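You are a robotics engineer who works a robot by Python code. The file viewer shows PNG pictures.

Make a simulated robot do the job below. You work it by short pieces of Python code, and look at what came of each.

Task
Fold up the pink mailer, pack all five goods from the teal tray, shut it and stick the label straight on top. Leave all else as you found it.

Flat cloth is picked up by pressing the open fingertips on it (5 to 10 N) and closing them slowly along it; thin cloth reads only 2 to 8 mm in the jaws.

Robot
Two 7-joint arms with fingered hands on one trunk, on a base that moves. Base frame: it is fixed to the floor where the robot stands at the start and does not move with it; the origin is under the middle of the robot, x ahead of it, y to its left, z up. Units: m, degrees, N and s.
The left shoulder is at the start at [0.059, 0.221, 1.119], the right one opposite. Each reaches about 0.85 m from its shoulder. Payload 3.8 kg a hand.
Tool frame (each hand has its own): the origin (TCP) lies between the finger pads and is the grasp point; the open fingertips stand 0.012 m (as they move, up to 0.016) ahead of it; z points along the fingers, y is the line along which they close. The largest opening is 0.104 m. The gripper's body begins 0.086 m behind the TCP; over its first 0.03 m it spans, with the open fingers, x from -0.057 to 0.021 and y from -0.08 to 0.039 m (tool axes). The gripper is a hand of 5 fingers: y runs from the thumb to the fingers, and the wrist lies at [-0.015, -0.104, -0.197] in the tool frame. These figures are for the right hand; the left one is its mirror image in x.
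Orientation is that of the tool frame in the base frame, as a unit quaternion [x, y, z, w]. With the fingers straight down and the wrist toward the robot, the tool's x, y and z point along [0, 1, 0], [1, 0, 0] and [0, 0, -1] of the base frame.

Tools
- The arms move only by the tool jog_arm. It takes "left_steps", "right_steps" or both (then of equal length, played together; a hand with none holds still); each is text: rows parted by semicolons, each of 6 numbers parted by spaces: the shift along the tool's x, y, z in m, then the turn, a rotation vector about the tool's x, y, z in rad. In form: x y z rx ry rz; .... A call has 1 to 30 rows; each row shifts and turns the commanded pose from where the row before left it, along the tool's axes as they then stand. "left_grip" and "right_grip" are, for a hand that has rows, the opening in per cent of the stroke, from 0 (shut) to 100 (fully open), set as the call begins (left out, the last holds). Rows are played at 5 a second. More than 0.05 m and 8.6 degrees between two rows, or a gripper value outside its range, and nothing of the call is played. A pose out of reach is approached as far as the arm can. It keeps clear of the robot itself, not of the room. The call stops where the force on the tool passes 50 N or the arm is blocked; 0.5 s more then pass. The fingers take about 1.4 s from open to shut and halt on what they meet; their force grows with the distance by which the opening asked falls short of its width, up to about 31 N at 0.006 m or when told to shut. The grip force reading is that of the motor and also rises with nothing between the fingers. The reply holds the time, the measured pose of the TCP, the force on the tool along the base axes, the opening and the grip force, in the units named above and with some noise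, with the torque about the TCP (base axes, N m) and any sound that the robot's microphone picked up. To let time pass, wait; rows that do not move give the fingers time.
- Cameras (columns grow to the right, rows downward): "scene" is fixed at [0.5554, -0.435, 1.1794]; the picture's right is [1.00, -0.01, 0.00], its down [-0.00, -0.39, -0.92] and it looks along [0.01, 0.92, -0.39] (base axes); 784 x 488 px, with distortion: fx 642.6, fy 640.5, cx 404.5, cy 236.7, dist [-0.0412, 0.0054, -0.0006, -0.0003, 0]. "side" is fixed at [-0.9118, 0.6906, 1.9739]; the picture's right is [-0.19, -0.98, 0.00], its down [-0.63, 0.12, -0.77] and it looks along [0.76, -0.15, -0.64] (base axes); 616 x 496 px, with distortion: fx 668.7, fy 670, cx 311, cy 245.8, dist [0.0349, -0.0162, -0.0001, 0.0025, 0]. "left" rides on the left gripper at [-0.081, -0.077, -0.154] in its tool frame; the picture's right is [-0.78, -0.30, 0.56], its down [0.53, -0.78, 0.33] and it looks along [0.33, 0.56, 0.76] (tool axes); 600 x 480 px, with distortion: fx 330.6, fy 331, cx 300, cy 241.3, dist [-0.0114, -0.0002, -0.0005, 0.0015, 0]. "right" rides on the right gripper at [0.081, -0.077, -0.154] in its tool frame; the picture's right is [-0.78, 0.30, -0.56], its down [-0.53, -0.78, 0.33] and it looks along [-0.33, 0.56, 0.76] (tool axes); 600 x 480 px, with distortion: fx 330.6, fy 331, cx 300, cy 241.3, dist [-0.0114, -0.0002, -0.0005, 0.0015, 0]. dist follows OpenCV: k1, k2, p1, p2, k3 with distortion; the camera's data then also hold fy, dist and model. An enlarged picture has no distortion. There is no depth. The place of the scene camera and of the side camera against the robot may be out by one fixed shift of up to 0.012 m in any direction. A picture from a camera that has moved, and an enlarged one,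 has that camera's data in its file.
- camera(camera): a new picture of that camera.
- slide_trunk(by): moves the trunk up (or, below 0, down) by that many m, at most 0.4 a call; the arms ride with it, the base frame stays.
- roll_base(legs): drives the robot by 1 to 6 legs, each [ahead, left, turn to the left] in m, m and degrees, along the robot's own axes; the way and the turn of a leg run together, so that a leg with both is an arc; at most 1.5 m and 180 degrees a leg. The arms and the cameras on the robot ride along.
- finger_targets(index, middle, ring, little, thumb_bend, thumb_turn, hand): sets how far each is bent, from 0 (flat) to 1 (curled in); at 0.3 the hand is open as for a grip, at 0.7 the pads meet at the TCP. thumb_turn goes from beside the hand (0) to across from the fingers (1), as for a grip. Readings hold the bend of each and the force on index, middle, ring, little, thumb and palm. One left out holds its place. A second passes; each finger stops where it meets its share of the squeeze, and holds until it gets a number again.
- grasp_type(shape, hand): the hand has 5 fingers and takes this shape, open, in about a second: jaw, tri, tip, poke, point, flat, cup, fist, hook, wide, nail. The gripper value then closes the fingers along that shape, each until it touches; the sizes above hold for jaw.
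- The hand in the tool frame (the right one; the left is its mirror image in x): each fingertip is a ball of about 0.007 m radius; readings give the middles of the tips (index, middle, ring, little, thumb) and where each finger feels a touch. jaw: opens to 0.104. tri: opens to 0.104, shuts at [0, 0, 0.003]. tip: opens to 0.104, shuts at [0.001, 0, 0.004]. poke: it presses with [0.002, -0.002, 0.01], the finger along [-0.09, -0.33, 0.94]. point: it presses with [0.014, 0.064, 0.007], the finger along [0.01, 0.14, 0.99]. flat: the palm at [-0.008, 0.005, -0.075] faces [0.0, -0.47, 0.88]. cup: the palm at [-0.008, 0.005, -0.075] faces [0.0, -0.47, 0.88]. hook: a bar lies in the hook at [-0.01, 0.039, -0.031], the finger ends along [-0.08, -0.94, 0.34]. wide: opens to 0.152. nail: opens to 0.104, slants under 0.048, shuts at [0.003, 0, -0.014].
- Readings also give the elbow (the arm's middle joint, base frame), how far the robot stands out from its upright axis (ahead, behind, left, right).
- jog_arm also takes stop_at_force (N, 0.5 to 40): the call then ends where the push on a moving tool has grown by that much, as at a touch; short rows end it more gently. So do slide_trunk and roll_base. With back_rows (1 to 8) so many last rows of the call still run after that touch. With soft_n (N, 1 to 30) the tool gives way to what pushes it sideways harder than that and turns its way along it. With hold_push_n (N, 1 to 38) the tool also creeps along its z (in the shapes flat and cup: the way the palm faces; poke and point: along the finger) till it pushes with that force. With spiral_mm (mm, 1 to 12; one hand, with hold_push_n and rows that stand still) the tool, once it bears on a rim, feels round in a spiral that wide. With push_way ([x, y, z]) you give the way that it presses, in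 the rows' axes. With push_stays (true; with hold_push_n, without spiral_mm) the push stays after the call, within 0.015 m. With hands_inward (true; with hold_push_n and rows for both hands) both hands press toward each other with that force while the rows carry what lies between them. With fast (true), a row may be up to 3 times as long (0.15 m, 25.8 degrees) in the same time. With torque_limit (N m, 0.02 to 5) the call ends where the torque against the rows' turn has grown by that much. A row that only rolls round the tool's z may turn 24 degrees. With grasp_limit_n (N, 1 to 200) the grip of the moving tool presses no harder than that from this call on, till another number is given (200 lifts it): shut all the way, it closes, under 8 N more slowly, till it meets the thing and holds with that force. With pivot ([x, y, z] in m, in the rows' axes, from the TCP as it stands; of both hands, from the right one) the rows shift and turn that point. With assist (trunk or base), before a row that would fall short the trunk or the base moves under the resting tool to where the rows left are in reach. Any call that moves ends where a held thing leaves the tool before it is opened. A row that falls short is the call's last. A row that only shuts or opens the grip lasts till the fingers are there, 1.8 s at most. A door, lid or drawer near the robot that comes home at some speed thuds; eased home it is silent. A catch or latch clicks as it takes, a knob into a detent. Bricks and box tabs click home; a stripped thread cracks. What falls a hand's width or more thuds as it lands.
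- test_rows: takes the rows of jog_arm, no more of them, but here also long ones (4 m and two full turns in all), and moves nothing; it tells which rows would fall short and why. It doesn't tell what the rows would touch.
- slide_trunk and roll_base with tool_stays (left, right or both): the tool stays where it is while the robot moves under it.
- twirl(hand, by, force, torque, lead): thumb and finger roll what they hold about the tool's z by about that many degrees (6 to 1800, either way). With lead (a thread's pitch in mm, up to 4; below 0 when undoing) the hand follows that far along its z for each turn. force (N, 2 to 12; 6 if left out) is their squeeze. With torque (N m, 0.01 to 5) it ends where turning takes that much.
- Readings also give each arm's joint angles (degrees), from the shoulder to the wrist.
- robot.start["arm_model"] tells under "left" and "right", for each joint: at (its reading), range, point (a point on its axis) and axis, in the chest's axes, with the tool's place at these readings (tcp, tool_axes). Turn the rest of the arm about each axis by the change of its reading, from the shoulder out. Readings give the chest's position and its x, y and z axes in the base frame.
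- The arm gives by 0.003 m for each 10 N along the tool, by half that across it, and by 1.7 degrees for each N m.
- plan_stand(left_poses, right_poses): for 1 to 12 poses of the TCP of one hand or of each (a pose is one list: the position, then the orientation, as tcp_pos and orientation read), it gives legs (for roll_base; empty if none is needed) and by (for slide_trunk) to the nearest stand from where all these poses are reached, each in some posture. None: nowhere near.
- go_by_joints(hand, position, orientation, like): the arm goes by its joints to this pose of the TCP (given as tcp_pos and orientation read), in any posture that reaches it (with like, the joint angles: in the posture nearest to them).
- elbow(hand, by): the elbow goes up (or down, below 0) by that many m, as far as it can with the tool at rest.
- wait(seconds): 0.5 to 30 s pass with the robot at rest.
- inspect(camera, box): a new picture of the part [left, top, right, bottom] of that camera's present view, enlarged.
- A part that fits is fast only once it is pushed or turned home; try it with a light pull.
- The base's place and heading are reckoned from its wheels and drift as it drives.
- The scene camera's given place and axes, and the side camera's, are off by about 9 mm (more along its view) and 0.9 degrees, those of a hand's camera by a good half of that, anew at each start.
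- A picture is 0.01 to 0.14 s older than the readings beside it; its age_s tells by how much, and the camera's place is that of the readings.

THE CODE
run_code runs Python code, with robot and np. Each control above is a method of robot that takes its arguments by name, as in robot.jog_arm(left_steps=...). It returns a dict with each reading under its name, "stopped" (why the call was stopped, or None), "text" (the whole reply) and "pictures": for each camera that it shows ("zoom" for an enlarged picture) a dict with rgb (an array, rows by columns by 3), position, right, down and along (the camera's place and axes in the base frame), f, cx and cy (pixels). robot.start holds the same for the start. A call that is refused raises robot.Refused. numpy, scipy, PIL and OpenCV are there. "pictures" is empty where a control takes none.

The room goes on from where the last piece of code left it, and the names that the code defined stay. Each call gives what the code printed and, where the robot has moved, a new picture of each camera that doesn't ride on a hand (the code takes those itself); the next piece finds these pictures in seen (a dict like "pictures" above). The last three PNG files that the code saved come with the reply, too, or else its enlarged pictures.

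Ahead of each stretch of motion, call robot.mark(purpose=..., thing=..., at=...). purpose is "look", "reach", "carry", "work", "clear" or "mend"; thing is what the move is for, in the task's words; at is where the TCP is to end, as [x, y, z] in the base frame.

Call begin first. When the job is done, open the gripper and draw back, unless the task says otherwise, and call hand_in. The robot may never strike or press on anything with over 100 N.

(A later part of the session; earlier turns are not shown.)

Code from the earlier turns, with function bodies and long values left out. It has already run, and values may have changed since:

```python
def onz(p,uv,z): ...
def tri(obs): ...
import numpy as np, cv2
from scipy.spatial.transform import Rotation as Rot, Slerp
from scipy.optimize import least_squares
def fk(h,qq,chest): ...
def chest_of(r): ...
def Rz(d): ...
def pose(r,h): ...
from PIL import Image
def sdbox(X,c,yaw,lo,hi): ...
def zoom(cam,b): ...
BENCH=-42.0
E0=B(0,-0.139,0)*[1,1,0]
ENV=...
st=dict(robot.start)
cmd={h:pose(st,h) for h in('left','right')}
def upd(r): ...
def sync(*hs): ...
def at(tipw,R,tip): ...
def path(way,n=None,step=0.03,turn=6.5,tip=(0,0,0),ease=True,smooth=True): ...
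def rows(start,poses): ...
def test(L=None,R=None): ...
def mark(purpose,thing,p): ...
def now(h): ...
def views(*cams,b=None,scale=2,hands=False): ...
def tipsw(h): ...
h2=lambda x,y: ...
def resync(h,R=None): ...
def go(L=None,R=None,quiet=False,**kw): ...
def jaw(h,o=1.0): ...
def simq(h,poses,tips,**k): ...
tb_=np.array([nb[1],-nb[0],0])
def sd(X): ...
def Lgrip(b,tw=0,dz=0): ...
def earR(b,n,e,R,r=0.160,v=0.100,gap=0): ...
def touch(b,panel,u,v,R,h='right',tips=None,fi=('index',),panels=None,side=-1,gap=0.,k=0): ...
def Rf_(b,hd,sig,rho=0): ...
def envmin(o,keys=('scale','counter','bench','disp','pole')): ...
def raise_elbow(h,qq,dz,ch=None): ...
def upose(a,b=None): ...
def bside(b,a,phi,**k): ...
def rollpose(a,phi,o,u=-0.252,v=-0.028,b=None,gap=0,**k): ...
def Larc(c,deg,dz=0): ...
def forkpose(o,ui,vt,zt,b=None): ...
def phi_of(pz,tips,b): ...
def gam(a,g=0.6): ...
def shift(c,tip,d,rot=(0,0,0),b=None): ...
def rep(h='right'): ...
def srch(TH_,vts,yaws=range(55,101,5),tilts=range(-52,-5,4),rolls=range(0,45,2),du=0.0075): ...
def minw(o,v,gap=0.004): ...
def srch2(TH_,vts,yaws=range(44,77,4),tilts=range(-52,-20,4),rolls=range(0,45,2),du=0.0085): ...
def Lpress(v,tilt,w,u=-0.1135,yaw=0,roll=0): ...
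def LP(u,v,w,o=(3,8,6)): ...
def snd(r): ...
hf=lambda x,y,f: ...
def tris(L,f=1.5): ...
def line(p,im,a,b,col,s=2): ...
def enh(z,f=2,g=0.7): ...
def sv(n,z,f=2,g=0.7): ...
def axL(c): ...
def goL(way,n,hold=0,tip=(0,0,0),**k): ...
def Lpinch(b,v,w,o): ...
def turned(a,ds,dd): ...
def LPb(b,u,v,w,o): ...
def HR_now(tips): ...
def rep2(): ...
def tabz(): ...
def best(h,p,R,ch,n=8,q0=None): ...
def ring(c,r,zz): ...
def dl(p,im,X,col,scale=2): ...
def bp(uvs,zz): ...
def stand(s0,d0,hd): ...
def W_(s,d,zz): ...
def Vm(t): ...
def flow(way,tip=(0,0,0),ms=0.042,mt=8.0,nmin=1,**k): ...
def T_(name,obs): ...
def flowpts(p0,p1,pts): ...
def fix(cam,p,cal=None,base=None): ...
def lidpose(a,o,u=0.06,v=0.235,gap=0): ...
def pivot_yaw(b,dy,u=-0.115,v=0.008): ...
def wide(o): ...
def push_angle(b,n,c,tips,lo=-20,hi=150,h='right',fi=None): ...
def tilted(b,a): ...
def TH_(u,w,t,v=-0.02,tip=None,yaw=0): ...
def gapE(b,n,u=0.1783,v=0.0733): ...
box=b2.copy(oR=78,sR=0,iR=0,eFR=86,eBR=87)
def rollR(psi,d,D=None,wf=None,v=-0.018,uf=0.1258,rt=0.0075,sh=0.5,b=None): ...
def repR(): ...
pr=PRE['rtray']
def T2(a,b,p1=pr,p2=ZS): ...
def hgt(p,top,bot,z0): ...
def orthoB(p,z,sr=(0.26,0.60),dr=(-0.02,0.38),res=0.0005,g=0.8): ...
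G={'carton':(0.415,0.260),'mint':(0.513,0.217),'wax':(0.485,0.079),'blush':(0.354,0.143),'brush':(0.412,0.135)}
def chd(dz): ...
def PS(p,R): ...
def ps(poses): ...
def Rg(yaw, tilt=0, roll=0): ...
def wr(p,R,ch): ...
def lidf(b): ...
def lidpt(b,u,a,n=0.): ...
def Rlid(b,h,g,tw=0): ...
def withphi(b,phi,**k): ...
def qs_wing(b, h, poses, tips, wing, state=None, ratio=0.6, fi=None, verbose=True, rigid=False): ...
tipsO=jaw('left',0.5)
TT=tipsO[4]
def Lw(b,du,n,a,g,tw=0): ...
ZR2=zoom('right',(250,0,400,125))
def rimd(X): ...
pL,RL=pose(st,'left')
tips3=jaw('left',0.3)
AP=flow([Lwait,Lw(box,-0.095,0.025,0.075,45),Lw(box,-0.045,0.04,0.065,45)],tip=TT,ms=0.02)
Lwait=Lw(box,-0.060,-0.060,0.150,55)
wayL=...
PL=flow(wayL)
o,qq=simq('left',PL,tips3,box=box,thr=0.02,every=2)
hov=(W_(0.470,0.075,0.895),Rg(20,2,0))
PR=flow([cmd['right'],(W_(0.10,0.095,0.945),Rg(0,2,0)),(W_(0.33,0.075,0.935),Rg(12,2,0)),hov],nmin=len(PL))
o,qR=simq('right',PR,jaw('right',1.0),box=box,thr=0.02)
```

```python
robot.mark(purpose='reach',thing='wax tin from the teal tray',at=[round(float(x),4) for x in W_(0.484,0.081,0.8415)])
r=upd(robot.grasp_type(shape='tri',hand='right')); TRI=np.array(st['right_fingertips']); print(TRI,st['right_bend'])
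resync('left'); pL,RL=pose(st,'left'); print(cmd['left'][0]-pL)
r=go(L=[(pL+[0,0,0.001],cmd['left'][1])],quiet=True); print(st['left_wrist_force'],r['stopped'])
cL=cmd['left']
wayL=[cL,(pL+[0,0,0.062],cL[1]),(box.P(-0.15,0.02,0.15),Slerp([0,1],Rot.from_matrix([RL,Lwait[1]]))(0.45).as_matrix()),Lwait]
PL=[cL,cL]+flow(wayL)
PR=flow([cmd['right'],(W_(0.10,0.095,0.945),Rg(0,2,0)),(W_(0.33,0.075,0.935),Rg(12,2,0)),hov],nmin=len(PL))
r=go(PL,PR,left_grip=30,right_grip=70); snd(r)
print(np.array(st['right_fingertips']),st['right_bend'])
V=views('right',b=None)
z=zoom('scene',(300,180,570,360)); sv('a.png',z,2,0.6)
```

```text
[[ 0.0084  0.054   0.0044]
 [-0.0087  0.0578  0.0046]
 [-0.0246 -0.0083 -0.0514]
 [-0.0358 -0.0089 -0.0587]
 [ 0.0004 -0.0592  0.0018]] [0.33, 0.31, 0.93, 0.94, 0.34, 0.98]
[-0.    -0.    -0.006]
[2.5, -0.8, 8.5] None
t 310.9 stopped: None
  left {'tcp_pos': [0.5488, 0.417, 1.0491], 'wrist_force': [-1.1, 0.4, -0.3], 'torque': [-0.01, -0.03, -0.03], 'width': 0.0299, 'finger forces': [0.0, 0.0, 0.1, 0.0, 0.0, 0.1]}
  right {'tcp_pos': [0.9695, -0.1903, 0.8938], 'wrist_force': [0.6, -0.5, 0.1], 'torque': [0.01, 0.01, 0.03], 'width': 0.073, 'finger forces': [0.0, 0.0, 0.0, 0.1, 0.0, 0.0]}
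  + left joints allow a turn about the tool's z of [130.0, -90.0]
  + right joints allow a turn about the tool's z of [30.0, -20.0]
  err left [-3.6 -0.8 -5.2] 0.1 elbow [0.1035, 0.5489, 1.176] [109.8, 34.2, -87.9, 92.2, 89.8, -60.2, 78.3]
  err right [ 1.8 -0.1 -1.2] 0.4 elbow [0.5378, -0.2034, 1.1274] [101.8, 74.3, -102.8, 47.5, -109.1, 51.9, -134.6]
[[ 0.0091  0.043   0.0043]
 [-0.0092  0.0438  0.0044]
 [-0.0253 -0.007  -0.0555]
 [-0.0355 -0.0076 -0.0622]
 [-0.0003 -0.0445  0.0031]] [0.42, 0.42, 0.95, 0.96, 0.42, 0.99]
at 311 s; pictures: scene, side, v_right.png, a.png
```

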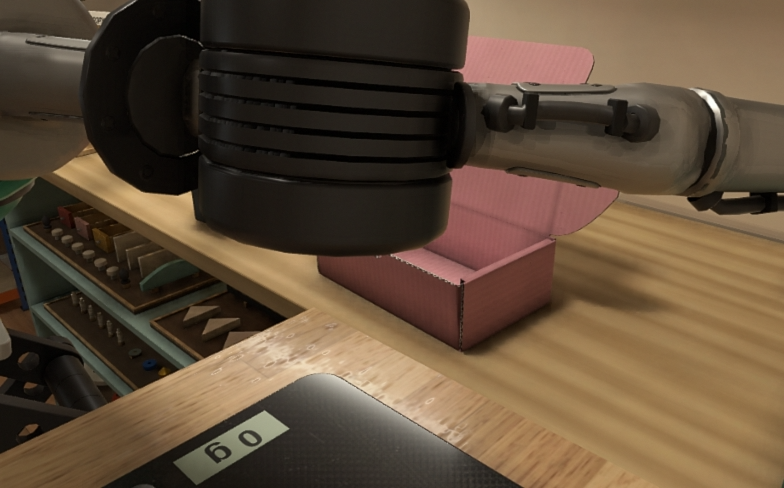

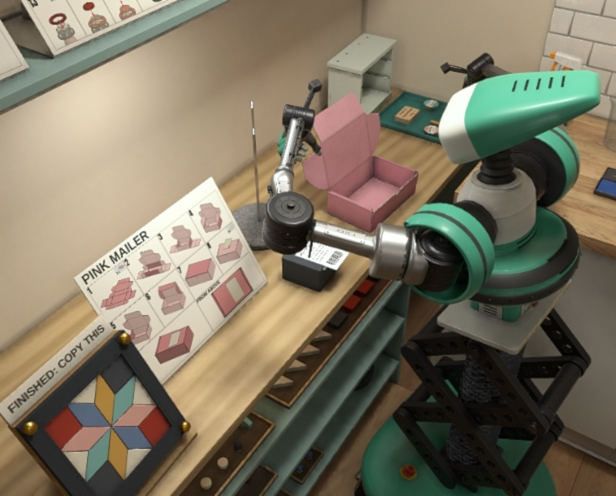

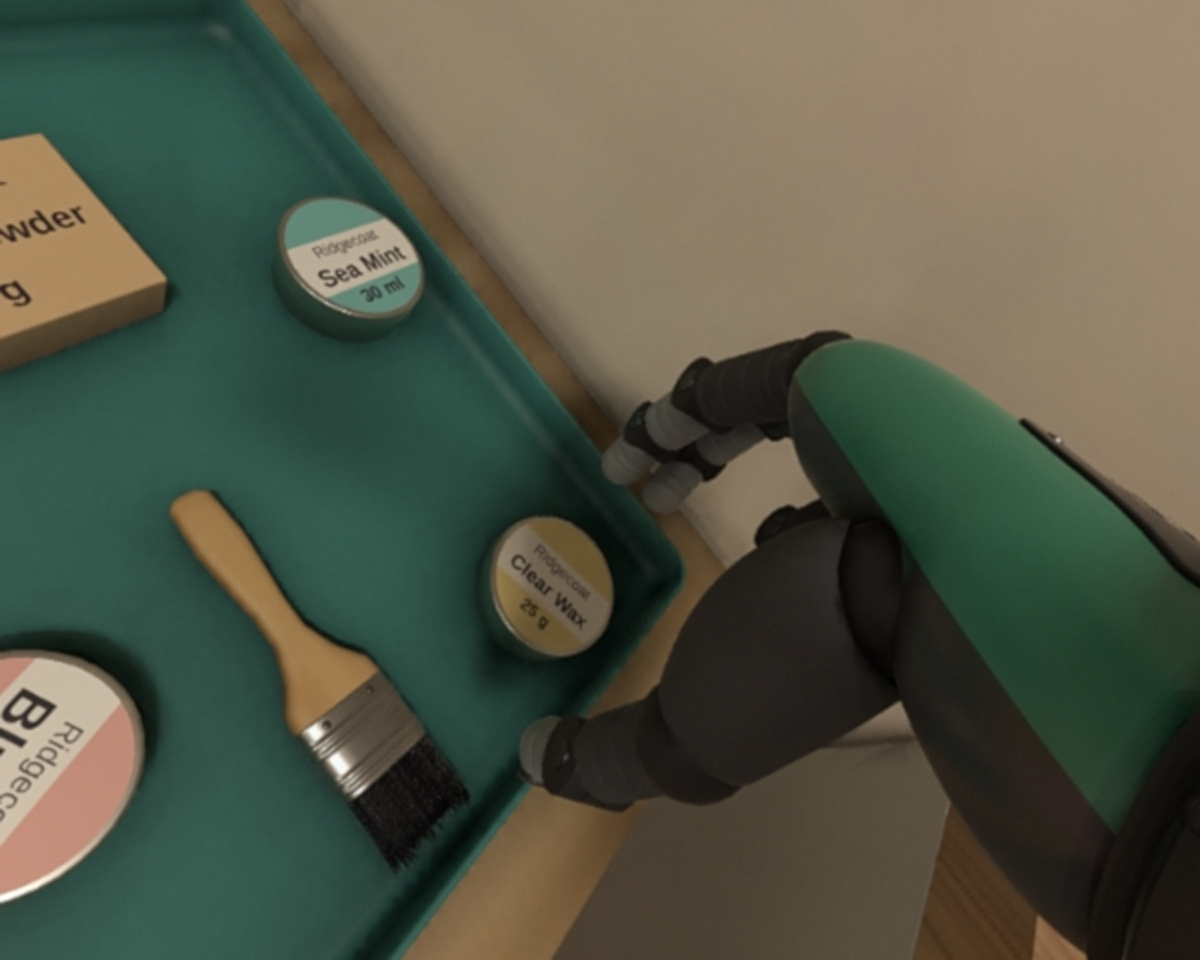

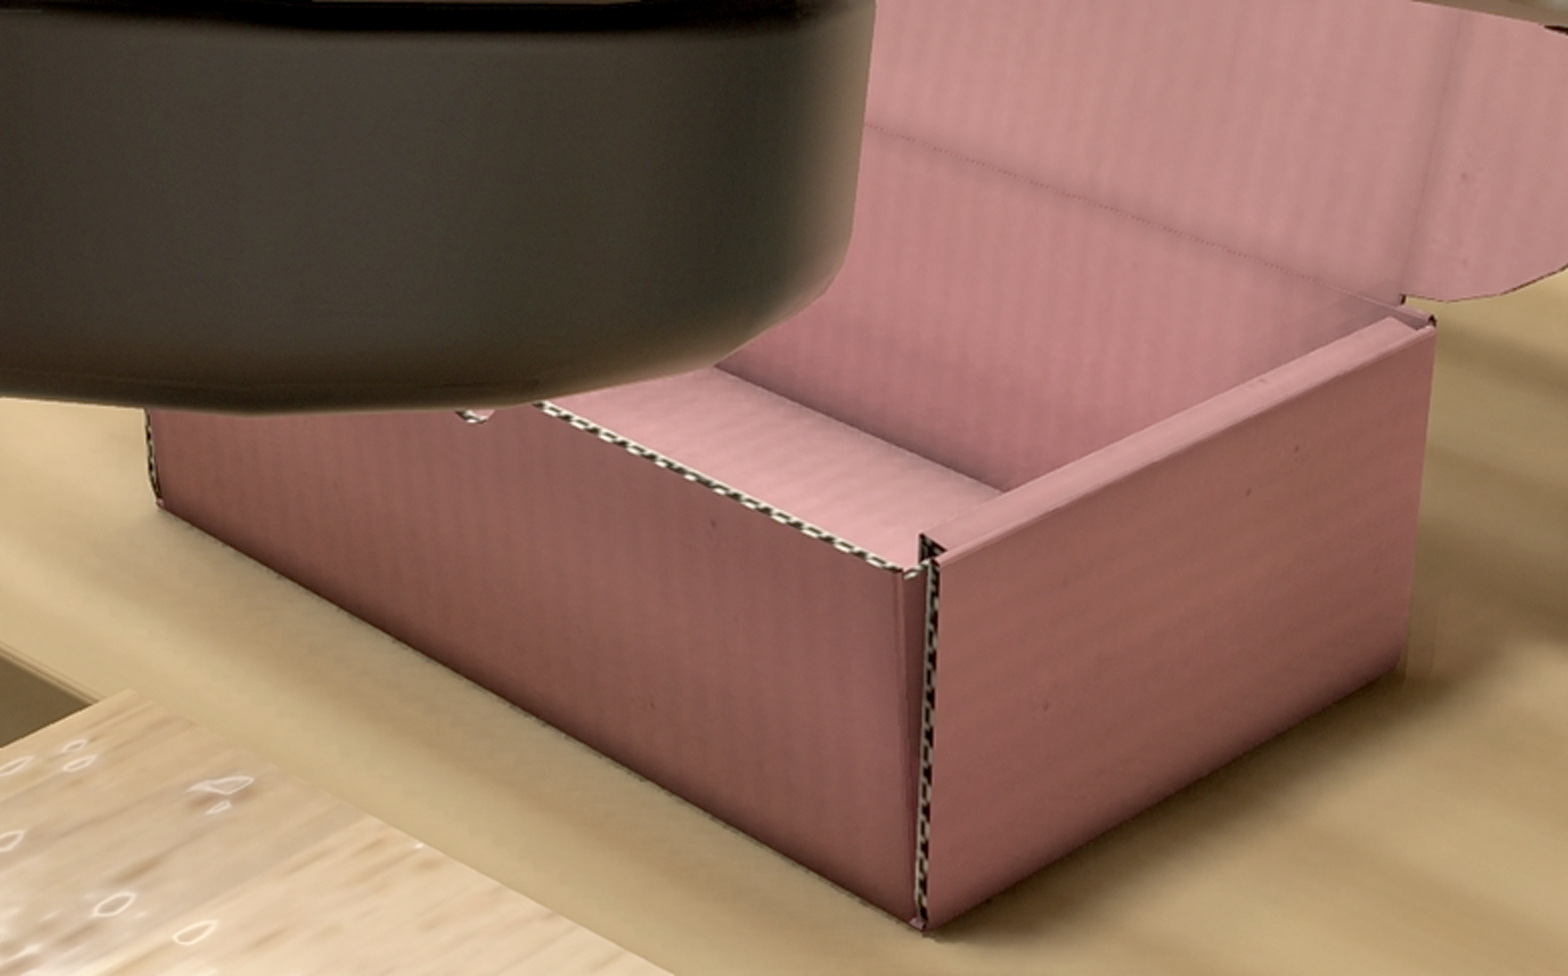

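```python
sync('left')
PH=V['right']
def circ(obs,z=None):
    # obs: (pic,[(x,y) on 2x image] ) rim points of a level circle -> centre, radius, height
    def f(x):
        r=[]
        for p,pts in obs:
            X=np.array([np.ravel(onz(p,h2(*a),x[3] if z is None else z)) for a in pts]); r+=list((np.linalg.norm(X[:,:2]-x[:2],axis=1)-x[2])*1000)
        return r
    X=np.array([np.ravel(onz(obs[0][0],h2(*a),0.845)) for a in obs[0][1]]).mean(0)
    o=least_squares(f,[X[0],X[1],0.025,0.845],x_scale=1e-3); c=np.r_[o.x[:2],o.x[3] if z is None else z]
    return sd(c)[0],c.round(4),round(o.x[2],4),np.round(o.fun,1)
waxH=[(490,570),(540,516),(590,540),(613,600),(595,645),(555,658),(510,635)]
waxZ=[(757,105),(785,72),(860,105),(956,265),(925,303),(850,275),(790,195)]
print(circ([(PH,waxH),(ZR2,waxZ)])); print(circ([(PH,waxH)],0.845))
mintH=[(277,240),(325,196),(395,222),(424,280),(380,318),(320,303)]
print(circ([(PH,mintH)],0.845))
blH=[(0,652),(40,650),(120,690),(144,750),(110,830),(0,900)]
blZ=[(312,255),(365,196),(480,245),(586,420),(535,484),(440,450),(360,365)]
print(circ([(PH,blH),(ZR2,blZ)])); print(circ([(PH,blH)],0.845))
for a,b in [((380,671),(702,314)),((428,735),(797,410)),((188,495),(358,27))]: o=tri([(PH,h2(*a)),(ZR2,h2(*b))]); print(o[0],sd(o[0]),o[1])
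for a,b in [((41,134),(600,348)),((166,278),(625,521)),((163,310),(571,545))]: o=tri([(PH,h2(*a)),(pr,h2(*b))]); print('carton',o[0],sd(o[0]),o[1])
Image.fromarray(np.hstack([orthoB(PH,0.845),orthoB(PH,0.832)])).save('b.png')
```

```text
(array([0.4961, 0.0786]), array([ 0.9895, -0.2051,  0.8389]), np.float64(0.0263), array([ 0.3,  1.2, -0.1, -0.8, -0.8, -0.9,  0.1, -1.1, -0.7,  0.8,  0.7,  0.1,  2.3, -1.2]))
(array([0.4923, 0.0809]), array([ 0.9881, -0.2008,  0.845 ]), np.float64(0.0255), array([-0.3,  0.4, -0.2, -0.1,  0.2, -0.1,  0.2]))
(array([0.5196, 0.2159]), array([ 1.0988, -0.1187,  0.845 ]), np.float64(0.0259), array([-0.1, -0.3,  0.5, -0.2, -0.4,  0.5]))
(array([0.3571, 0.1427]), array([ 0.9291, -0.0644,  0.8414]), np.float64(0.0257), array([ 0.8,  0.9, -0.5, -0.5, -1.2, -1.5, -0.5, -0.7,  0.3,  1.2,  1.4,  1. , -0.8]))
(array([0.3576, 0.1435]), array([ 0.9299, -0.0641,  0.845 ]), np.float64(0.025), array([ 0. ,  0.2, -0.5,  0.3,  0.1, -0.1]))
[ 0.9565 -0.1466  0.8324] [[0.4325 0.1   ]] [array([0.9, 1.3]), array([-2. , -1.9])]
[ 0.9386 -0.1631  0.8321] [[0.4302 0.0757]] [array([0.6, 0.8]), array([-1.4, -1.1])]
[ 1.002  -0.0864  0.833 ] [[0.4261 0.1751]] [array([0.6, 1.3]), array([-1.3, -2.4])]
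carton [ 1.1085 -0.0254  0.8362] [[0.4644 0.2917]] [array([-0.4, -0.7]), array([-0.3,  0.7])]
carton [ 1.0713 -0.066   0.8361] [[0.464  0.2367]] [array([-0.5, -0.7]), array([-0.2,  0.8])]
carton [ 1.0717 -0.0662  0.8181] [[0.4643 0.2368]] [array([-0.6, -0.8]), array([-0.2,  1. ])]
at 311 s; pictures: b.png
```

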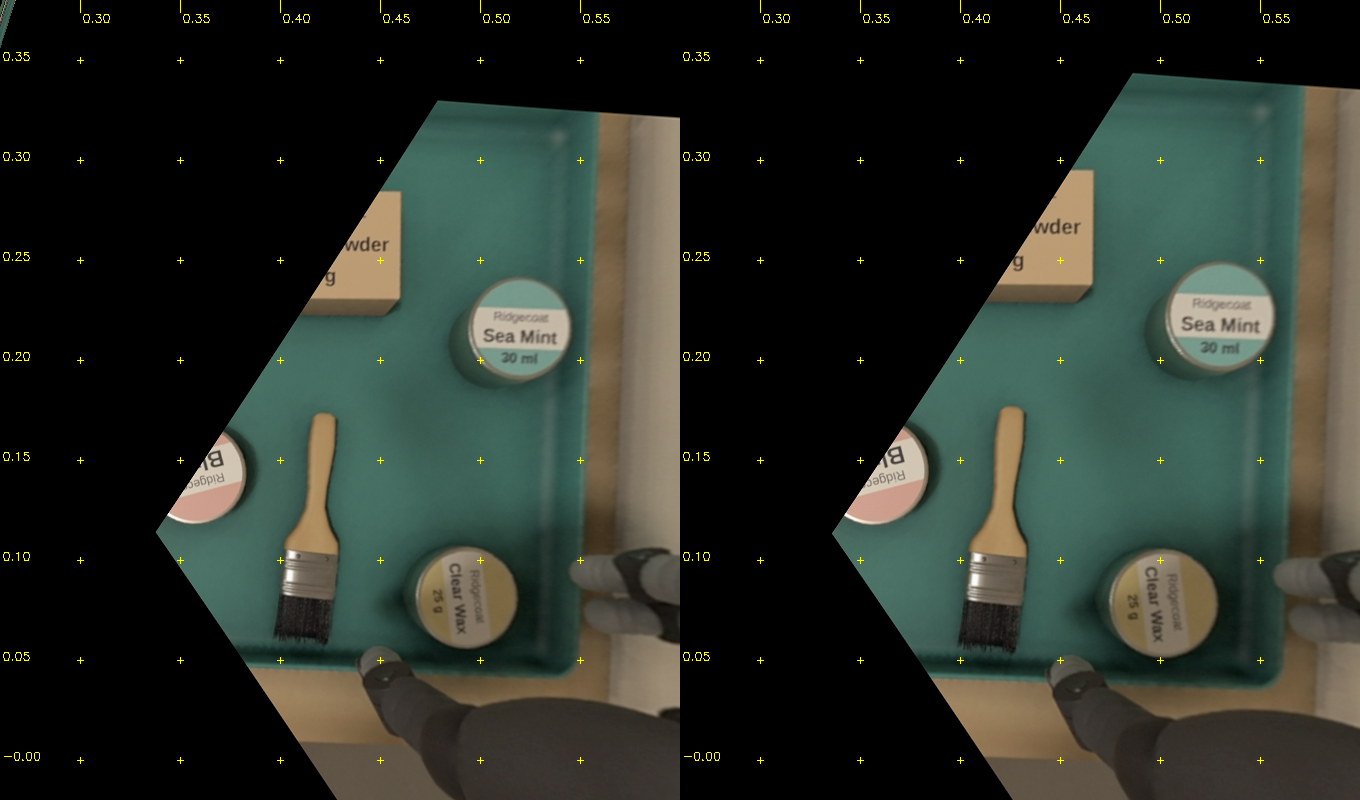

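```python
G.update(wax=(0.4945,0.080),blush=(0.3575,0.143),mint=(0.522,0.2185),carton=(0.421,0.262))
def rimd(X):
    return np.min([sdbox(X,E0,BENCH,lo,hi) for lo,hi in(([0.314,0.045,0.8],[0.321,0.345,0.843]),([0.548,0.04,0.8],[0.558,0.34,0.843]),([0.314,0.040,0.8],[0.555,0.048,0.843]),([0.314,0.336,0.8],[0.558,0.345,0.843]))],axis=0)
ENV['tray']=rimd
def tri3(o):
    T=np.array([[0.0091,0.043,0.0043],[-0.0092,0.0438,0.0044],[-0.0253,-0.007,-0.0555],[-0.0355,-0.0076,-0.0622],[-0.0003,-0.0445,0.0031]])
    d=(o-0.70)*0.052; T[:2,1]+=d; T[4,1]-=d; return T
gw=(W_(*G['wax'],0.8365),Rg(25,0,0))
D1=flow([cmd['right'],(gw[0]+[0,0,0.028],gw[1]),gw],ms=0.02)
o,qg=simq('right',D1,tri3(0.62),thr=0.012)
def carry(c0,u,v,w,Rp,lift=0.05,hi=0.125):
    up=(c0[0]+[0,0,lift]-0.012*tb_,c0[1]); over=(box.P(u+0.01,v-0.005,hi-0.012),Rp)
    f=lambda t:Slerp([0,1],Rot.from_matrix([c0[1],Rp]))(t).as_matrix()
    return [c0,(c0[0]+[0,0,0.015],c0[1]),up,(box.P(0.20,-0.015,hi),f(0.55)),over,(box.P(u,v,0.07),Rp),(box.P(u,v,w),Rp)]
for yw in(60,75):
    C1=flow(carry(gw,-0.056,0.004,0.022,box.Rh(yw)),ms=0.045); print(yw,len(C1))
    o,q2=simq('right',C1+[(box.P(-0.056,0.004,0.013),box.Rh(yw))],tri3(0.6),box=box,other=now('left'),thr=0.015,q0=qg,skip=('floor','bench'))
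test(R=D1+C1[:30-len(D1)])
```

```text
2  middle/tray:7 thumb/tray:8 
   3 IKERR 1 middle/tray:0 middle/bench:4 index/bench:4 thumb/bench:5 thumb/tray:5 index/tray:12 ('q', [87.0, 56.0, -95.0, 11.0, -85.0, 44.0, -165.0], 'elb', [0.24, -0.25, 0.26])
60 25
   0  middle/tray:13 thumb/tray:13 
   1 IKERR 7  
   2 IKERR 15  
   3 IKERR 26  
   4 IKERR 39  
   5 IKERR 55  
   6 IKERR 73  
   7 IKERR 93  
   8 IKERR 114  
   9 IKERR 137  
   10 IKERR 162  
   11 IKERR 195  
   12 IKERR 232  
   13 IKERR 267  
   14 IKERR 306  
   15 IKERR 261  
   16 IKERR 243  
   17 IKERR 248  
   18 IKERR 249  
   19 IKERR 248  
   20 IKERR 246  
   21 IKERR 245  
   22 IKERR 245 fore/flap:-1 
   23 IKERR 245 fore/flap:-23 
   24 IKERR 244 fore/flap:-24 fore/lid:2 
   25 IKERR 243 fore/flap:-29 fore/lid:-9 ('q', [93.0, -4.0, -145.0, 4.0, -20.0, 76.0, -170.0], 'elb', [-0.02, -0.14, 0.25])
75 25
   0  middle/tray:13 thumb/tray:13 
   1 IKERR 7  
   2 IKERR 16  
   3 IKERR 27  
   4 IKERR 40  
   5 IKERR 56  
   6 IKERR 75  
   7 IKERR 95  
   8 IKERR 116  
   9 IKERR 138  
   10 IKERR 159  
   11 IKERR 178  
   12 IKERR 194  
   13 IKERR 208  
   14 IKERR 219  
   15 IKERR 237  
   16 IKERR 234  
   17 IKERR 235  
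   18 IKERR 234  
   19 IKERR 232  
   20 IKERR 228  
   21 IKERR 226  
   22 IKERR 225 fore/flap:-3 
   23 IKERR 225 fore/flap:-25 
   24 IKERR 223 fore/flap:-24 fore/lid:0 middle/B:12 
   25 IKERR 248 fore/flap:-23 fore/lid:-2 middle/B:12 ('q', [94.0, -7.0, -145.0, 4.0, -40.0, 77.0, -170.0], 'elb', [-0.04, -0.14, 0.25])
right hand would fall short: row 4 (row 4: the arm is stretched; short by 0.015 m and 0.0 degrees; another posture of the arm reaches the last pose; with assist the robot looks for a place from which the rows are in reach)
right fingertips at the last pose, as now bent (base frame): [[0.598, 0.301, 0.842], [0.607, 0.286, 0.842], [0.568, 0.248, 0.901], [0.572, 0.238, 0.908], [0.523, 0.254, 0.843]]
at 311 s; pictures: scene, side
```

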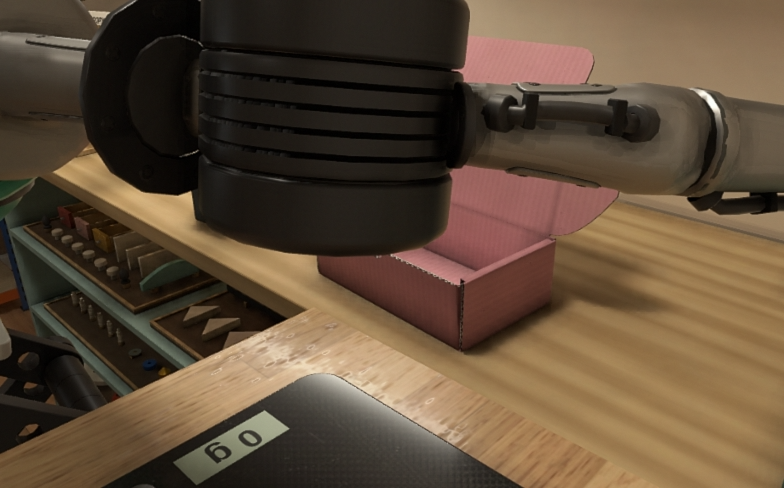

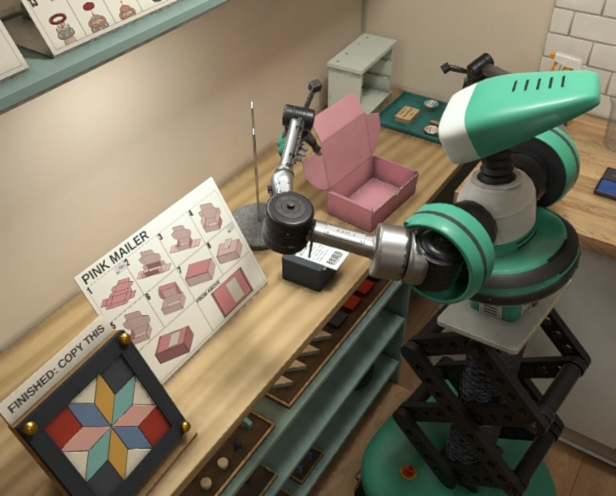

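```python
def tr(poses,h='right',start=None):
    t=robot.test_rows(**{h+'_steps':rows(start or cmd[h],poses)})['text'].split('\n')[0]
    return 'OK' if t.startswith('every') else t[t.find('short:')+6:][:150]
chn=chest_of(st); print(fk('right',np.radians(st['right_joint angles']),chn)[2][1], wr(*pose(st,'right'),chn))
for yw,tl,ro in[(25,0,0),(25,5,0),(25,8,0),(20,5,-10),(10,0,-15),(10,5,-15),(5,3,-20),(0,0,-25),(0,5,-25)]:
    c=(W_(*G['wax'],0.8365),Rg(yw,tl,ro)); print('wax',yw,tl,ro,'%.3f'%wr(*c,chn),tr([c]))
for yw,tl,ro in[(60,0,0),(75,0,0),(75,0,15),(90,0,20)]:
    c=(W_(*G['blush'],0.8365),Rg(yw,tl,ro)); print('blush',yw,tl,ro,'%.3f'%wr(*c,chn),tr([(c[0]+[0,0,0.06],c[1]),c]))
for s,yw,tl,ro in[(0.40,90,0,50),(0.40,90,3,55),(0.40,80,5,50),(0.395,90,0,60)]:
    c=(W_(s,0.262,0.833),Rg(yw,tl,ro)); print('carton',yw,tl,ro,'%.3f'%wr(*c,chn),tr([(W_(0.3,0.2,0.9),Rg(60,0,30)),c]))
for yw,tl,ro in[(0,0,0),(0,0,-10),(0,5,-15)]:
    c=(W_(0.423,0.13,0.833),Rg(yw,tl,ro)); print('brush',yw,tl,ro,'%.3f'%wr(*c,chn),tr([c]))
```

```text
[ 0.2799 -0.0603  1.126 ] 0.5906990432462116
wax 25 0 0 0.625  row 1 (row 1: the arm is stretched; short by 0.004 m and 0.0 degrees; the last pose is in reach with the trunk moved by -0.05 m; with assist the robo
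wax 25 5 0 0.610 OK
wax 25 8 0 0.602 OK
wax 20 5 -10 0.606 OK
wax 10 0 -15 0.612 OK
wax 10 5 -15 0.599 OK
wax 5 3 -20 0.598 OK
wax 0 0 -25 0.597 OK
wax 0 5 -25 0.586 OK
blush 60 0 0 0.565 OK
blush 75 0 0 0.583  row 1, 2 (row 1: joint 7 at its end (1 is at the shoulder); short by 0.045 m and 20.0 degrees; another posture of the arm reaches the last pose; with
blush 75 0 15 0.552  row 1, 2 (row 1: joint 7 at its end (1 is at the shoulder); short by 0.019 m and 8.0 degrees; another posture of the arm reaches the last pose; with 
blush 90 0 20 0.551  row 1, 2 (row 1: joint 7 at its end (1 is at the shoulder); short by 0.049 m and 27.0 degrees; another posture of the arm reaches the last pose; with
carton 90 0 50 0.611 OK
carton 90 3 55 0.604 OK
carton 80 5 50 0.613 OK
carton 90 0 60 0.602 OK
brush 0 0 0 0.610 OK
brush 0 0 -10 0.589 OK
brush 0 5 -15 0.569 OK
at 311 s; pictures: scene, side
```

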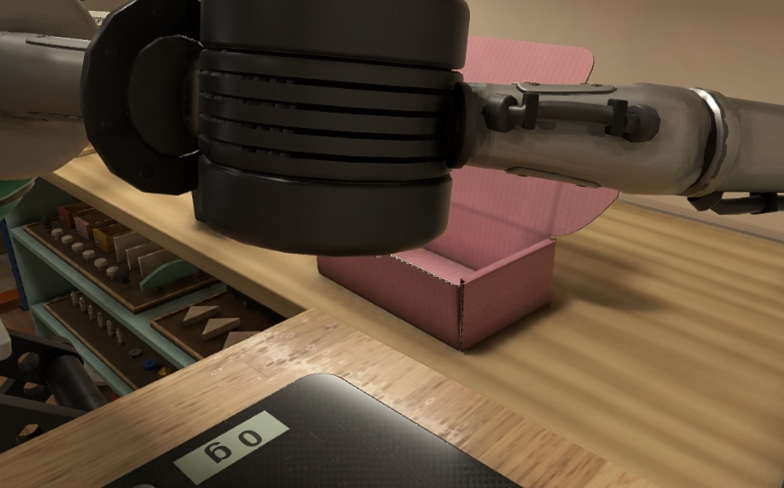

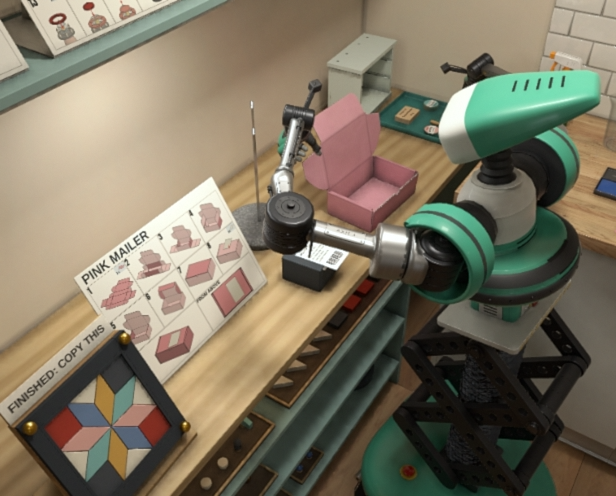

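```python
gw=(W_(*G['wax'],0.8365),Rg(17,5,-12))
D1=flow([cmd['right'],(gw[0]+[0,0,0.028],gw[1]),gw],ms=0.02); print(wr(*gw,chn))
o,qg=simq('right',D1,tri3(0.62),thr=0.012)
def reyaw(R,yw): # same lean, new heading (rel. box)
    y=R[:,1]; return Rz(box.yaw+yw-np.degrees(np.arctan2(y[1],y[0])))@R
for yw in(60,75):
    Rp=reyaw(gw[1],yw)
    C1=flow(carry(gw,-0.056,0.004,0.022,Rp),ms=0.045); print(yw,len(C1))
    o,q2=simq('right',C1+[(box.P(-0.056,0.004,0.013),Rp)],tri3(0.6),box=box,other=now('left'),thr=0.018,q0=qg,skip=('floor','bench')); print(envmin(o))
    print(tr((D1+C1)[:30]))
```

```text
0.604213162086267
   2  middle/tray:9 
   3  middle/tray:0 thumb/bench:1 middle/bench:5 thumb/tray:6 index/bench:9 index/tray:10 ('q', [89.0, 73.0, -102.0, 39.0, -94.0, 33.0, -135.0], 'elb', [0.28, -0.33, 0.28])
60 25
   0  middle/tray:13 thumb/tray:16 
   25   ('q', [94.0, 53.0, -106.0, 128.0, -149.0, 81.0, -63.0], 'elb', [0.23, -0.24, 0.28])
{'scale': 118, 'counter': 81, 'bench': 1, 'disp': 146, 'pole': 248}
OK
75 25
   0  middle/tray:13 thumb/tray:16 
   24  thumb/F:17 middle/B:17 
   25  middle/B:17 thumb/F:17 ('q', [94.0, 60.0, -105.0, 129.0, -150.0, 66.0, -78.0], 'elb', [0.25, -0.27, 0.28])
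{'scale': 114, 'counter': 81, 'bench': 1, 'disp': 158, 'pole': 256}
OK
at 311 s; pictures: scene, side
```

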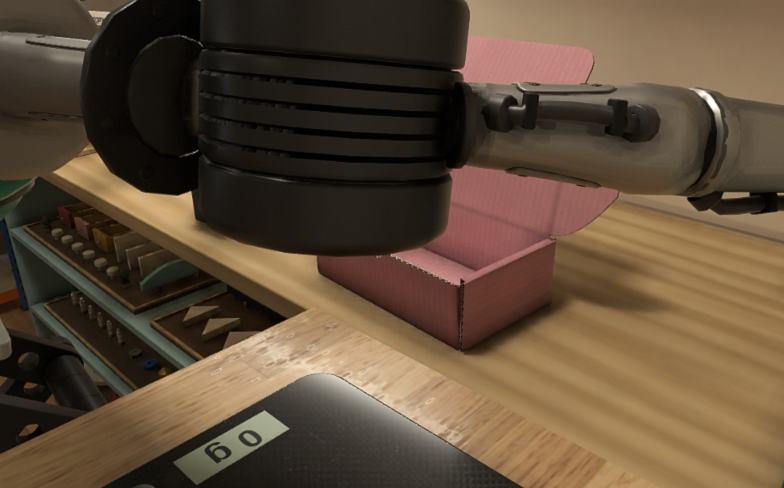

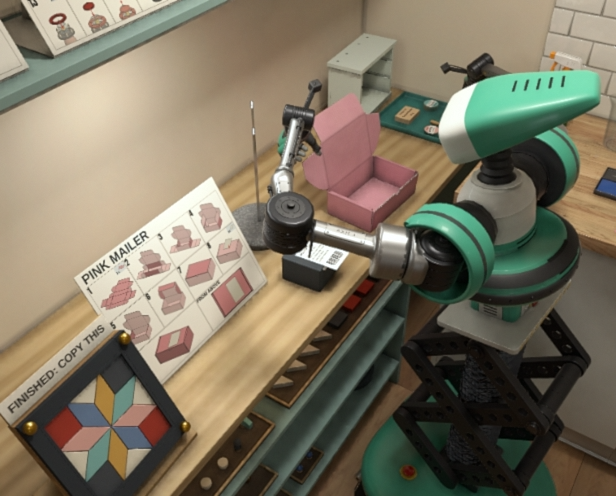

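```python
gw=(W_(0.493,0.0797,0.837),Rg(17,5,-12))
mark('reach','wax tin',gw[0])
pre=(gw[0]+[0,0,0.022],gw[1])
r=go(R=flow([cmd['right'],pre],ms=0.02),right_grip=61,quiet=True); print(r['stopped'],(pose(st,'right')[0]-pre[0]).round(4))
r=go(R=path([pre,gw],n=3,ease=False),stop_at_force=3)
print(sd(tipsw('right')),tipsw('right')[:,2].round(4))
V=views('right')
```

```text
None [0.0001 0.0027 0.    ]
t 313.6 stopped: stopped in row 3 (right hand): the force on the tool changed by as much as was asked; the commanded pose now lies on the row's line, as far along as the tool got
  left {'tcp_pos': [0.5489, 0.417, 1.0489], 'wrist_force': [0.0, -0.2, -0.2], 'torque': [0.01, 0.0, 0.03], 'width': 0.0299, 'finger forces': [0.0, 0.0, 0.0, 0.1, 0.0, 0.0]}
  right {'tcp_pos': [0.9893, -0.2006, 0.8406], 'wrist_force': [0.5, 0.1, 0.9], 'torque': [-0.02, 0.03, 0.03], 'width': 0.0642, 'finger forces': [0.1, 0.0, 0.1, 0.0, 0.7, 0.0]}
  + right_touch [None, None, None, None, [-0.0059, -0.043, 0.0116]]
  + right joints allow a turn about the tool's z of [30.0, -10.0]
  + stopped in row 3 (right hand) the force on the tool changed by as much as was asked; the commanded pose now lies on the row's line, as far along as the tool got
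  err right [1.4 1.5 3.6] 0.2 elbow [0.5388, -0.2008, 1.099] [90.8, 74.1, -101.0, 41.4, -96.1, 34.5, -134.0]
[[0.5267 0.1012]
 [0.5329 0.0851]
 [0.493  0.0437]
 [0.4954 0.0308]
 [0.4563 0.071 ]] [0.8419 0.838  0.8888 0.8932 0.8341]
at 314 s; pictures: scene, side, v_right.png
```

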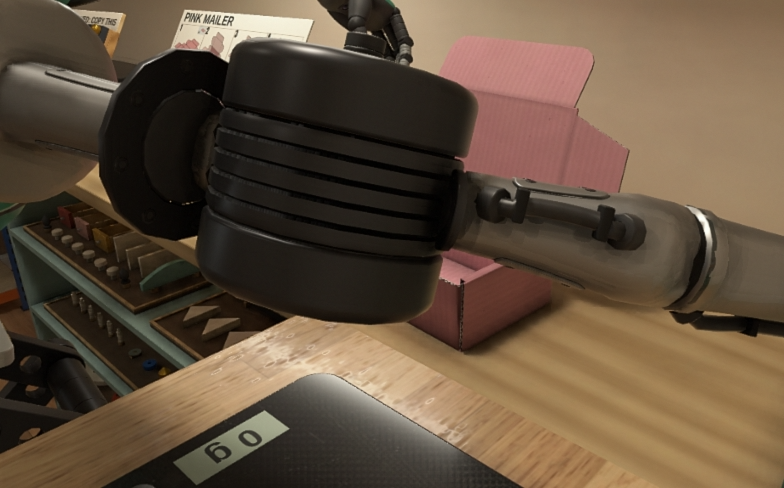

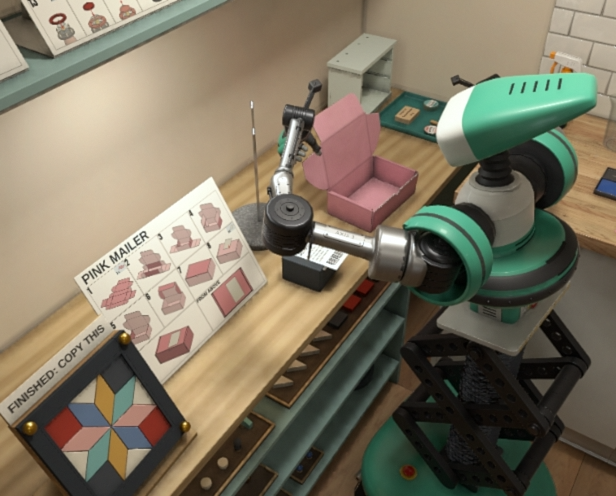

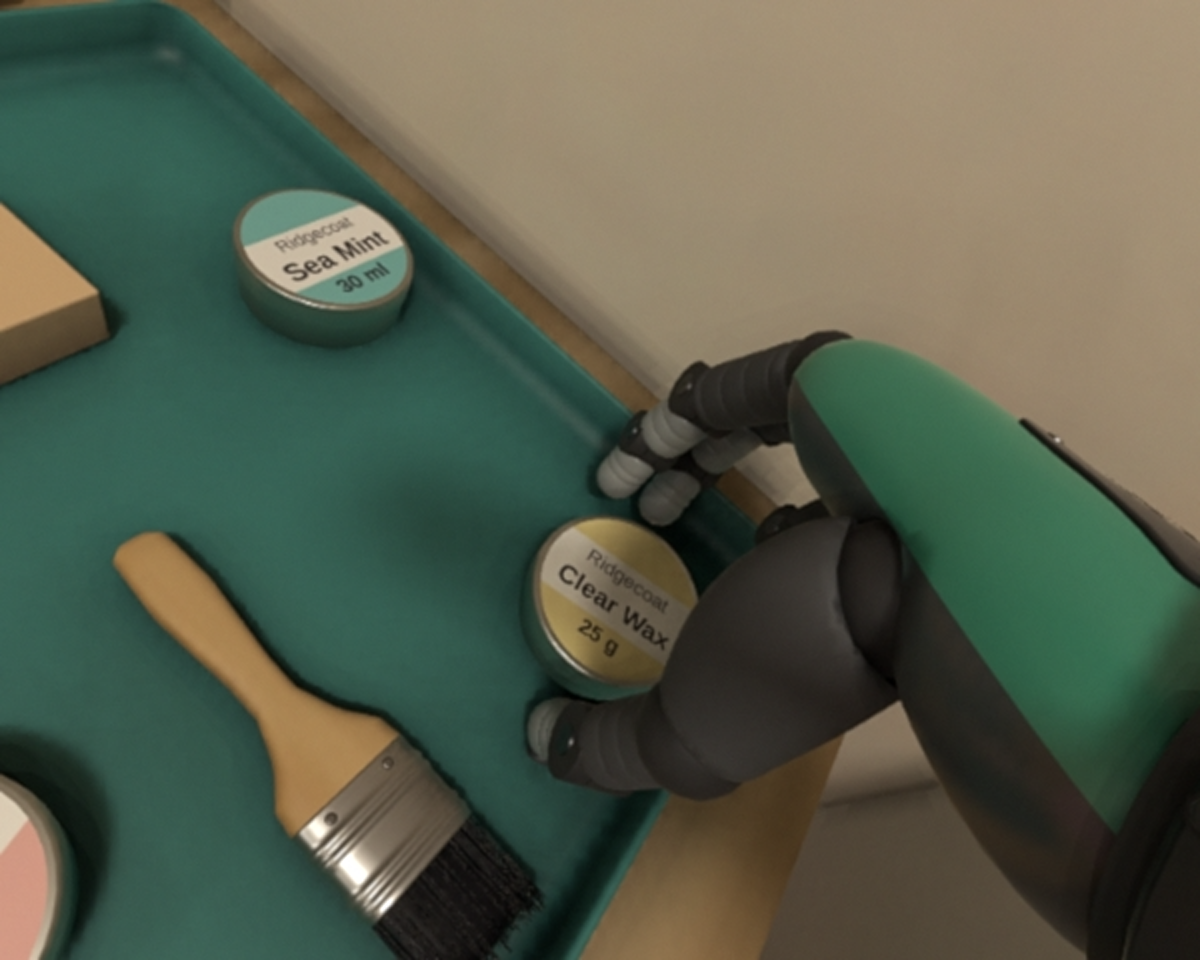

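```python
p,R=pose(st,'right'); print('floor',(p+R@np.array([-0.0059,-0.043,0.0116]))[2])
T=np.array(st['right_fingertips'])[4]
cg=at(p+R@T+[0,0,0.0008],Rg(17,3,-12),T)
r=go(R=[cg]*4,right_grip=0,grasp_limit_n=15)
print(sd(tipsw('right')),tipsw('right')[:,2].round(4))
```

```text
floor 0.8244019073231692
t 314.9 stopped: None
  left {'tcp_pos': [0.5488, 0.417, 1.049], 'wrist_force': [-0.3, -0.3, -0.5], 'torque': [0.0, 0.0, 0.01], 'width': 0.0299, 'finger forces': [0.0, 0.0, 0.1, 0.0, 0.1, 0.0]}
  right {'tcp_pos': [0.9889, -0.2015, 0.8385], 'wrist_force': [-0.5, -0.5, 0.4], 'torque': [0.0, 0.02, -0.01], 'width': 0.0451, 'finger forces': [1.8, 2.3, 0.0, 0.0, 4.2, 0.0]}
  + left_mean force [-0.04, -0.34, 0.15]
  + right_mean force [0.16, 0.21, 0.04]
  + right_touch [[0.0065, 0.0215, 0.0044], [-0.0075, 0.0236, 0.0039], None, None, [-0.0003, -0.0267, 0.0043]]
  + right joints allow a turn about the tool's z of [30.0, -10.0]
  err right [-0.6 -0.9 -1.6] 0.4 elbow [0.5385, -0.193, 1.0951] [90.1, 72.3, -99.9, 37.5, -92.1, 36.1, -138.5]
[[0.516  0.0978]
 [0.5236 0.0817]
 [0.4937 0.0438]
 [0.4973 0.0304]
 [0.4622 0.0721]] [0.8377 0.8341 0.8873 0.8915 0.8341]
at 315 s; pictures: scene, side
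```

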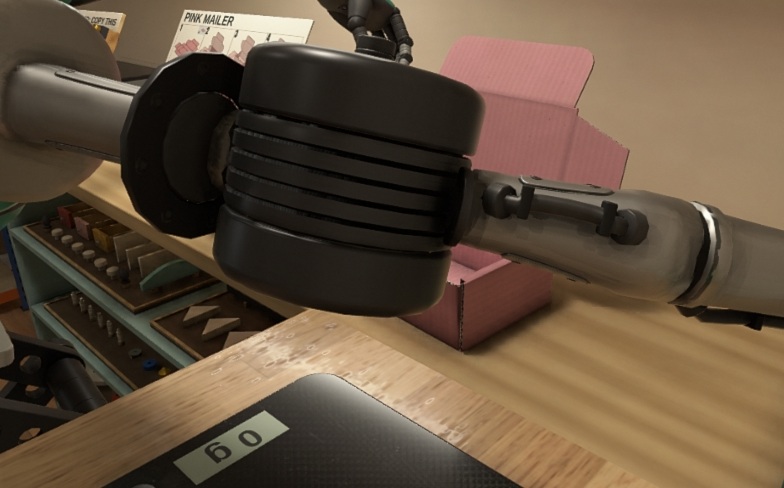

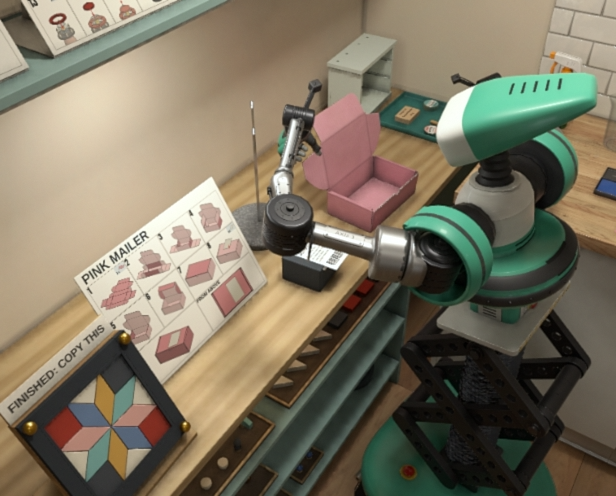

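```python
def place_at(u,v,w,yw,thing,hi=0.125,gap=0.010,F=2.5):
    c0=cmd['right']; Rp=reyaw(c0[1],yw); end=(box.P(u,v,w),Rp)
    mark('carry',thing,end[0])
    C1=flow(carry(c0,u,v,w+gap,Rp,hi=hi),ms=0.045)
    r=go(R=C1,quiet=True); print('carry',r['stopped'],'ff',st['right_finger forces'],'w',st['right_width'],'at',box.inv(pose(st,'right')[0]).round(4)); snd(r)
    if r['stopped']: return r
    r=go(R=path([cmd['right'],(box.P(u,v,w-0.005),Rp)],n=3,ease=False),stop_at_force=F,quiet=True)
    print('down',r['stopped'],st['right_wrist_force'],'at',box.inv(pose(st,'right')[0]).round(4),st['right_finger forces']); snd(r)
    return r
r=place_at(-0.055,0.003,0.014,65,'wax tin')
V=views('right',b=box)
```

```text
carry None ff [7.9, 7.3, 0.0, 0.0, 14.3, 0.0] w 0.0411 at [[-0.0539  0.003   0.0202]]
down stopped in row 3 (right hand): the force on the tool changed by as much as was asked; the commanded pose now lies on the row's line, as far along as the tool got [-0.7, 0.4, -0.5] at [[-0.0549  0.0033  0.0143]] [8.0, 8.6, 0.0, 0.1, 15.6, 0.0]
at 322 s; pictures: scene, side, v_right.png
```

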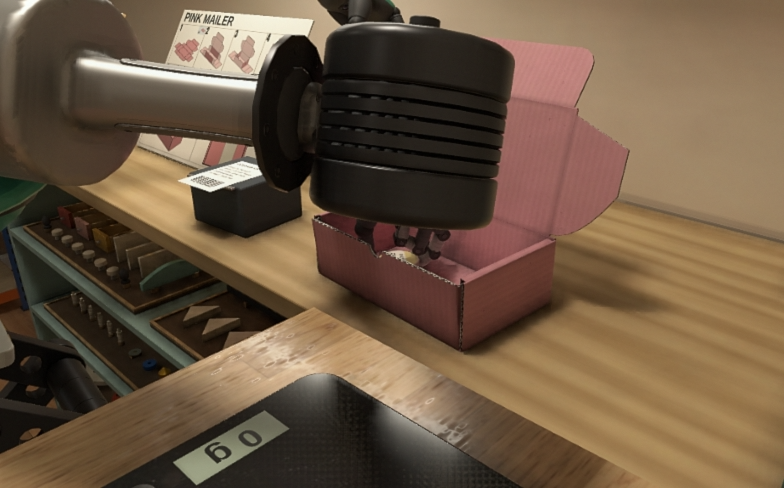

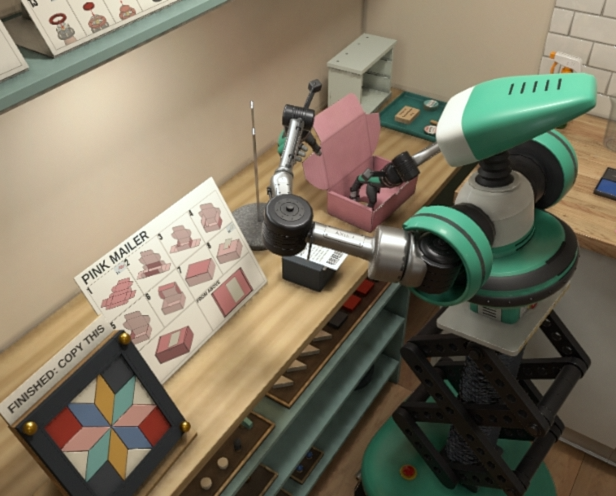

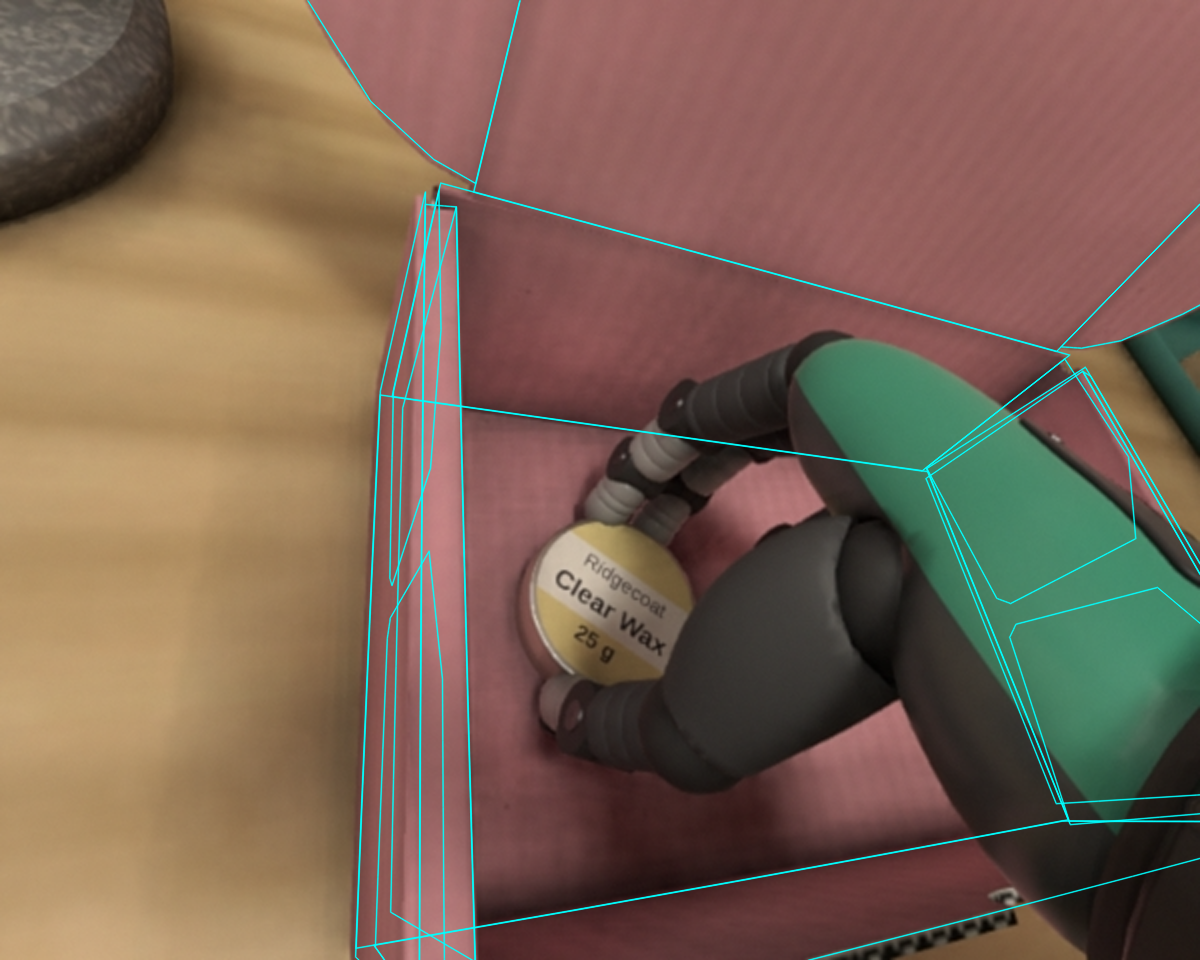

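```python
def leave_to(pre,grip,thing,tgt,tips,hold=2,hi=0.115,sim_only=False):
    c0=cmd['right']; b0=box.inv(c0[0])[0]; f=lambda t:Slerp([0,1],Rot.from_matrix([c0[1],pre[1]]))(t).as_matrix()
    way=[c0,(box.P(b0[0],b0[1],max(0.07,b0[2]+0.02)),c0[1]),(box.P(b0[0]+0.025,b0[1]-0.005,hi-0.008),f(0.03)),(box.P(0.20,-0.015,hi),f(0.45)),(pre[0]+[0,0,0.03]-0.015*tb_,f(0.97)),pre]
    W=[c0]*hold+flow(way,ms=0.045)
    o,qq=simq('right',W,tips,box=box,other=now('left'),thr=0.012,skip=('floor','bench')); print(len(W),envmin(o),tr(W[:30]))
    if sim_only: return W
    mark('reach',thing,tgt)
    r=go(R=W,right_grip=grip,quiet=True); print(r['stopped'],'err',((pose(st,'right')[0]-pre[0])*1000).round(1),st['right_joint angles'],st['right_elbow']); snd(r); return r
gb=(W_(*G['blush'],0.8395),Rg(55,2,0)); pre=(gb[0]+[0,0,0.022],gb[1])
sync('right')
W=leave_to(pre,62,'blush tin',gb[0],tri3(0.62),sim_only=True)
o,qq=simq('right',W+[gb],tri3(0.62),thr=0.012,every=100)
```

```text
20   ('q', [99.0, 79.0, -101.0, 67.0, -99.0, 42.0, -159.0], 'elb', [0.29, -0.35, 0.29])
21 {'scale': 115, 'counter': 116, 'bench': 4, 'disp': 156, 'pole': 255} OK
   0  thumb/bench:5 middle/bench:6 index/bench:10 
   21  thumb/tray:2 thumb/bench:6 middle/bench:8 index/bench:8 ('q', [97.0, 78.0, -102.0, 66.0, -98.0, 39.0, -159.0], 'elb', [0.29, -0.35, 0.29])
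at 322 s; pictures: scene, side
```

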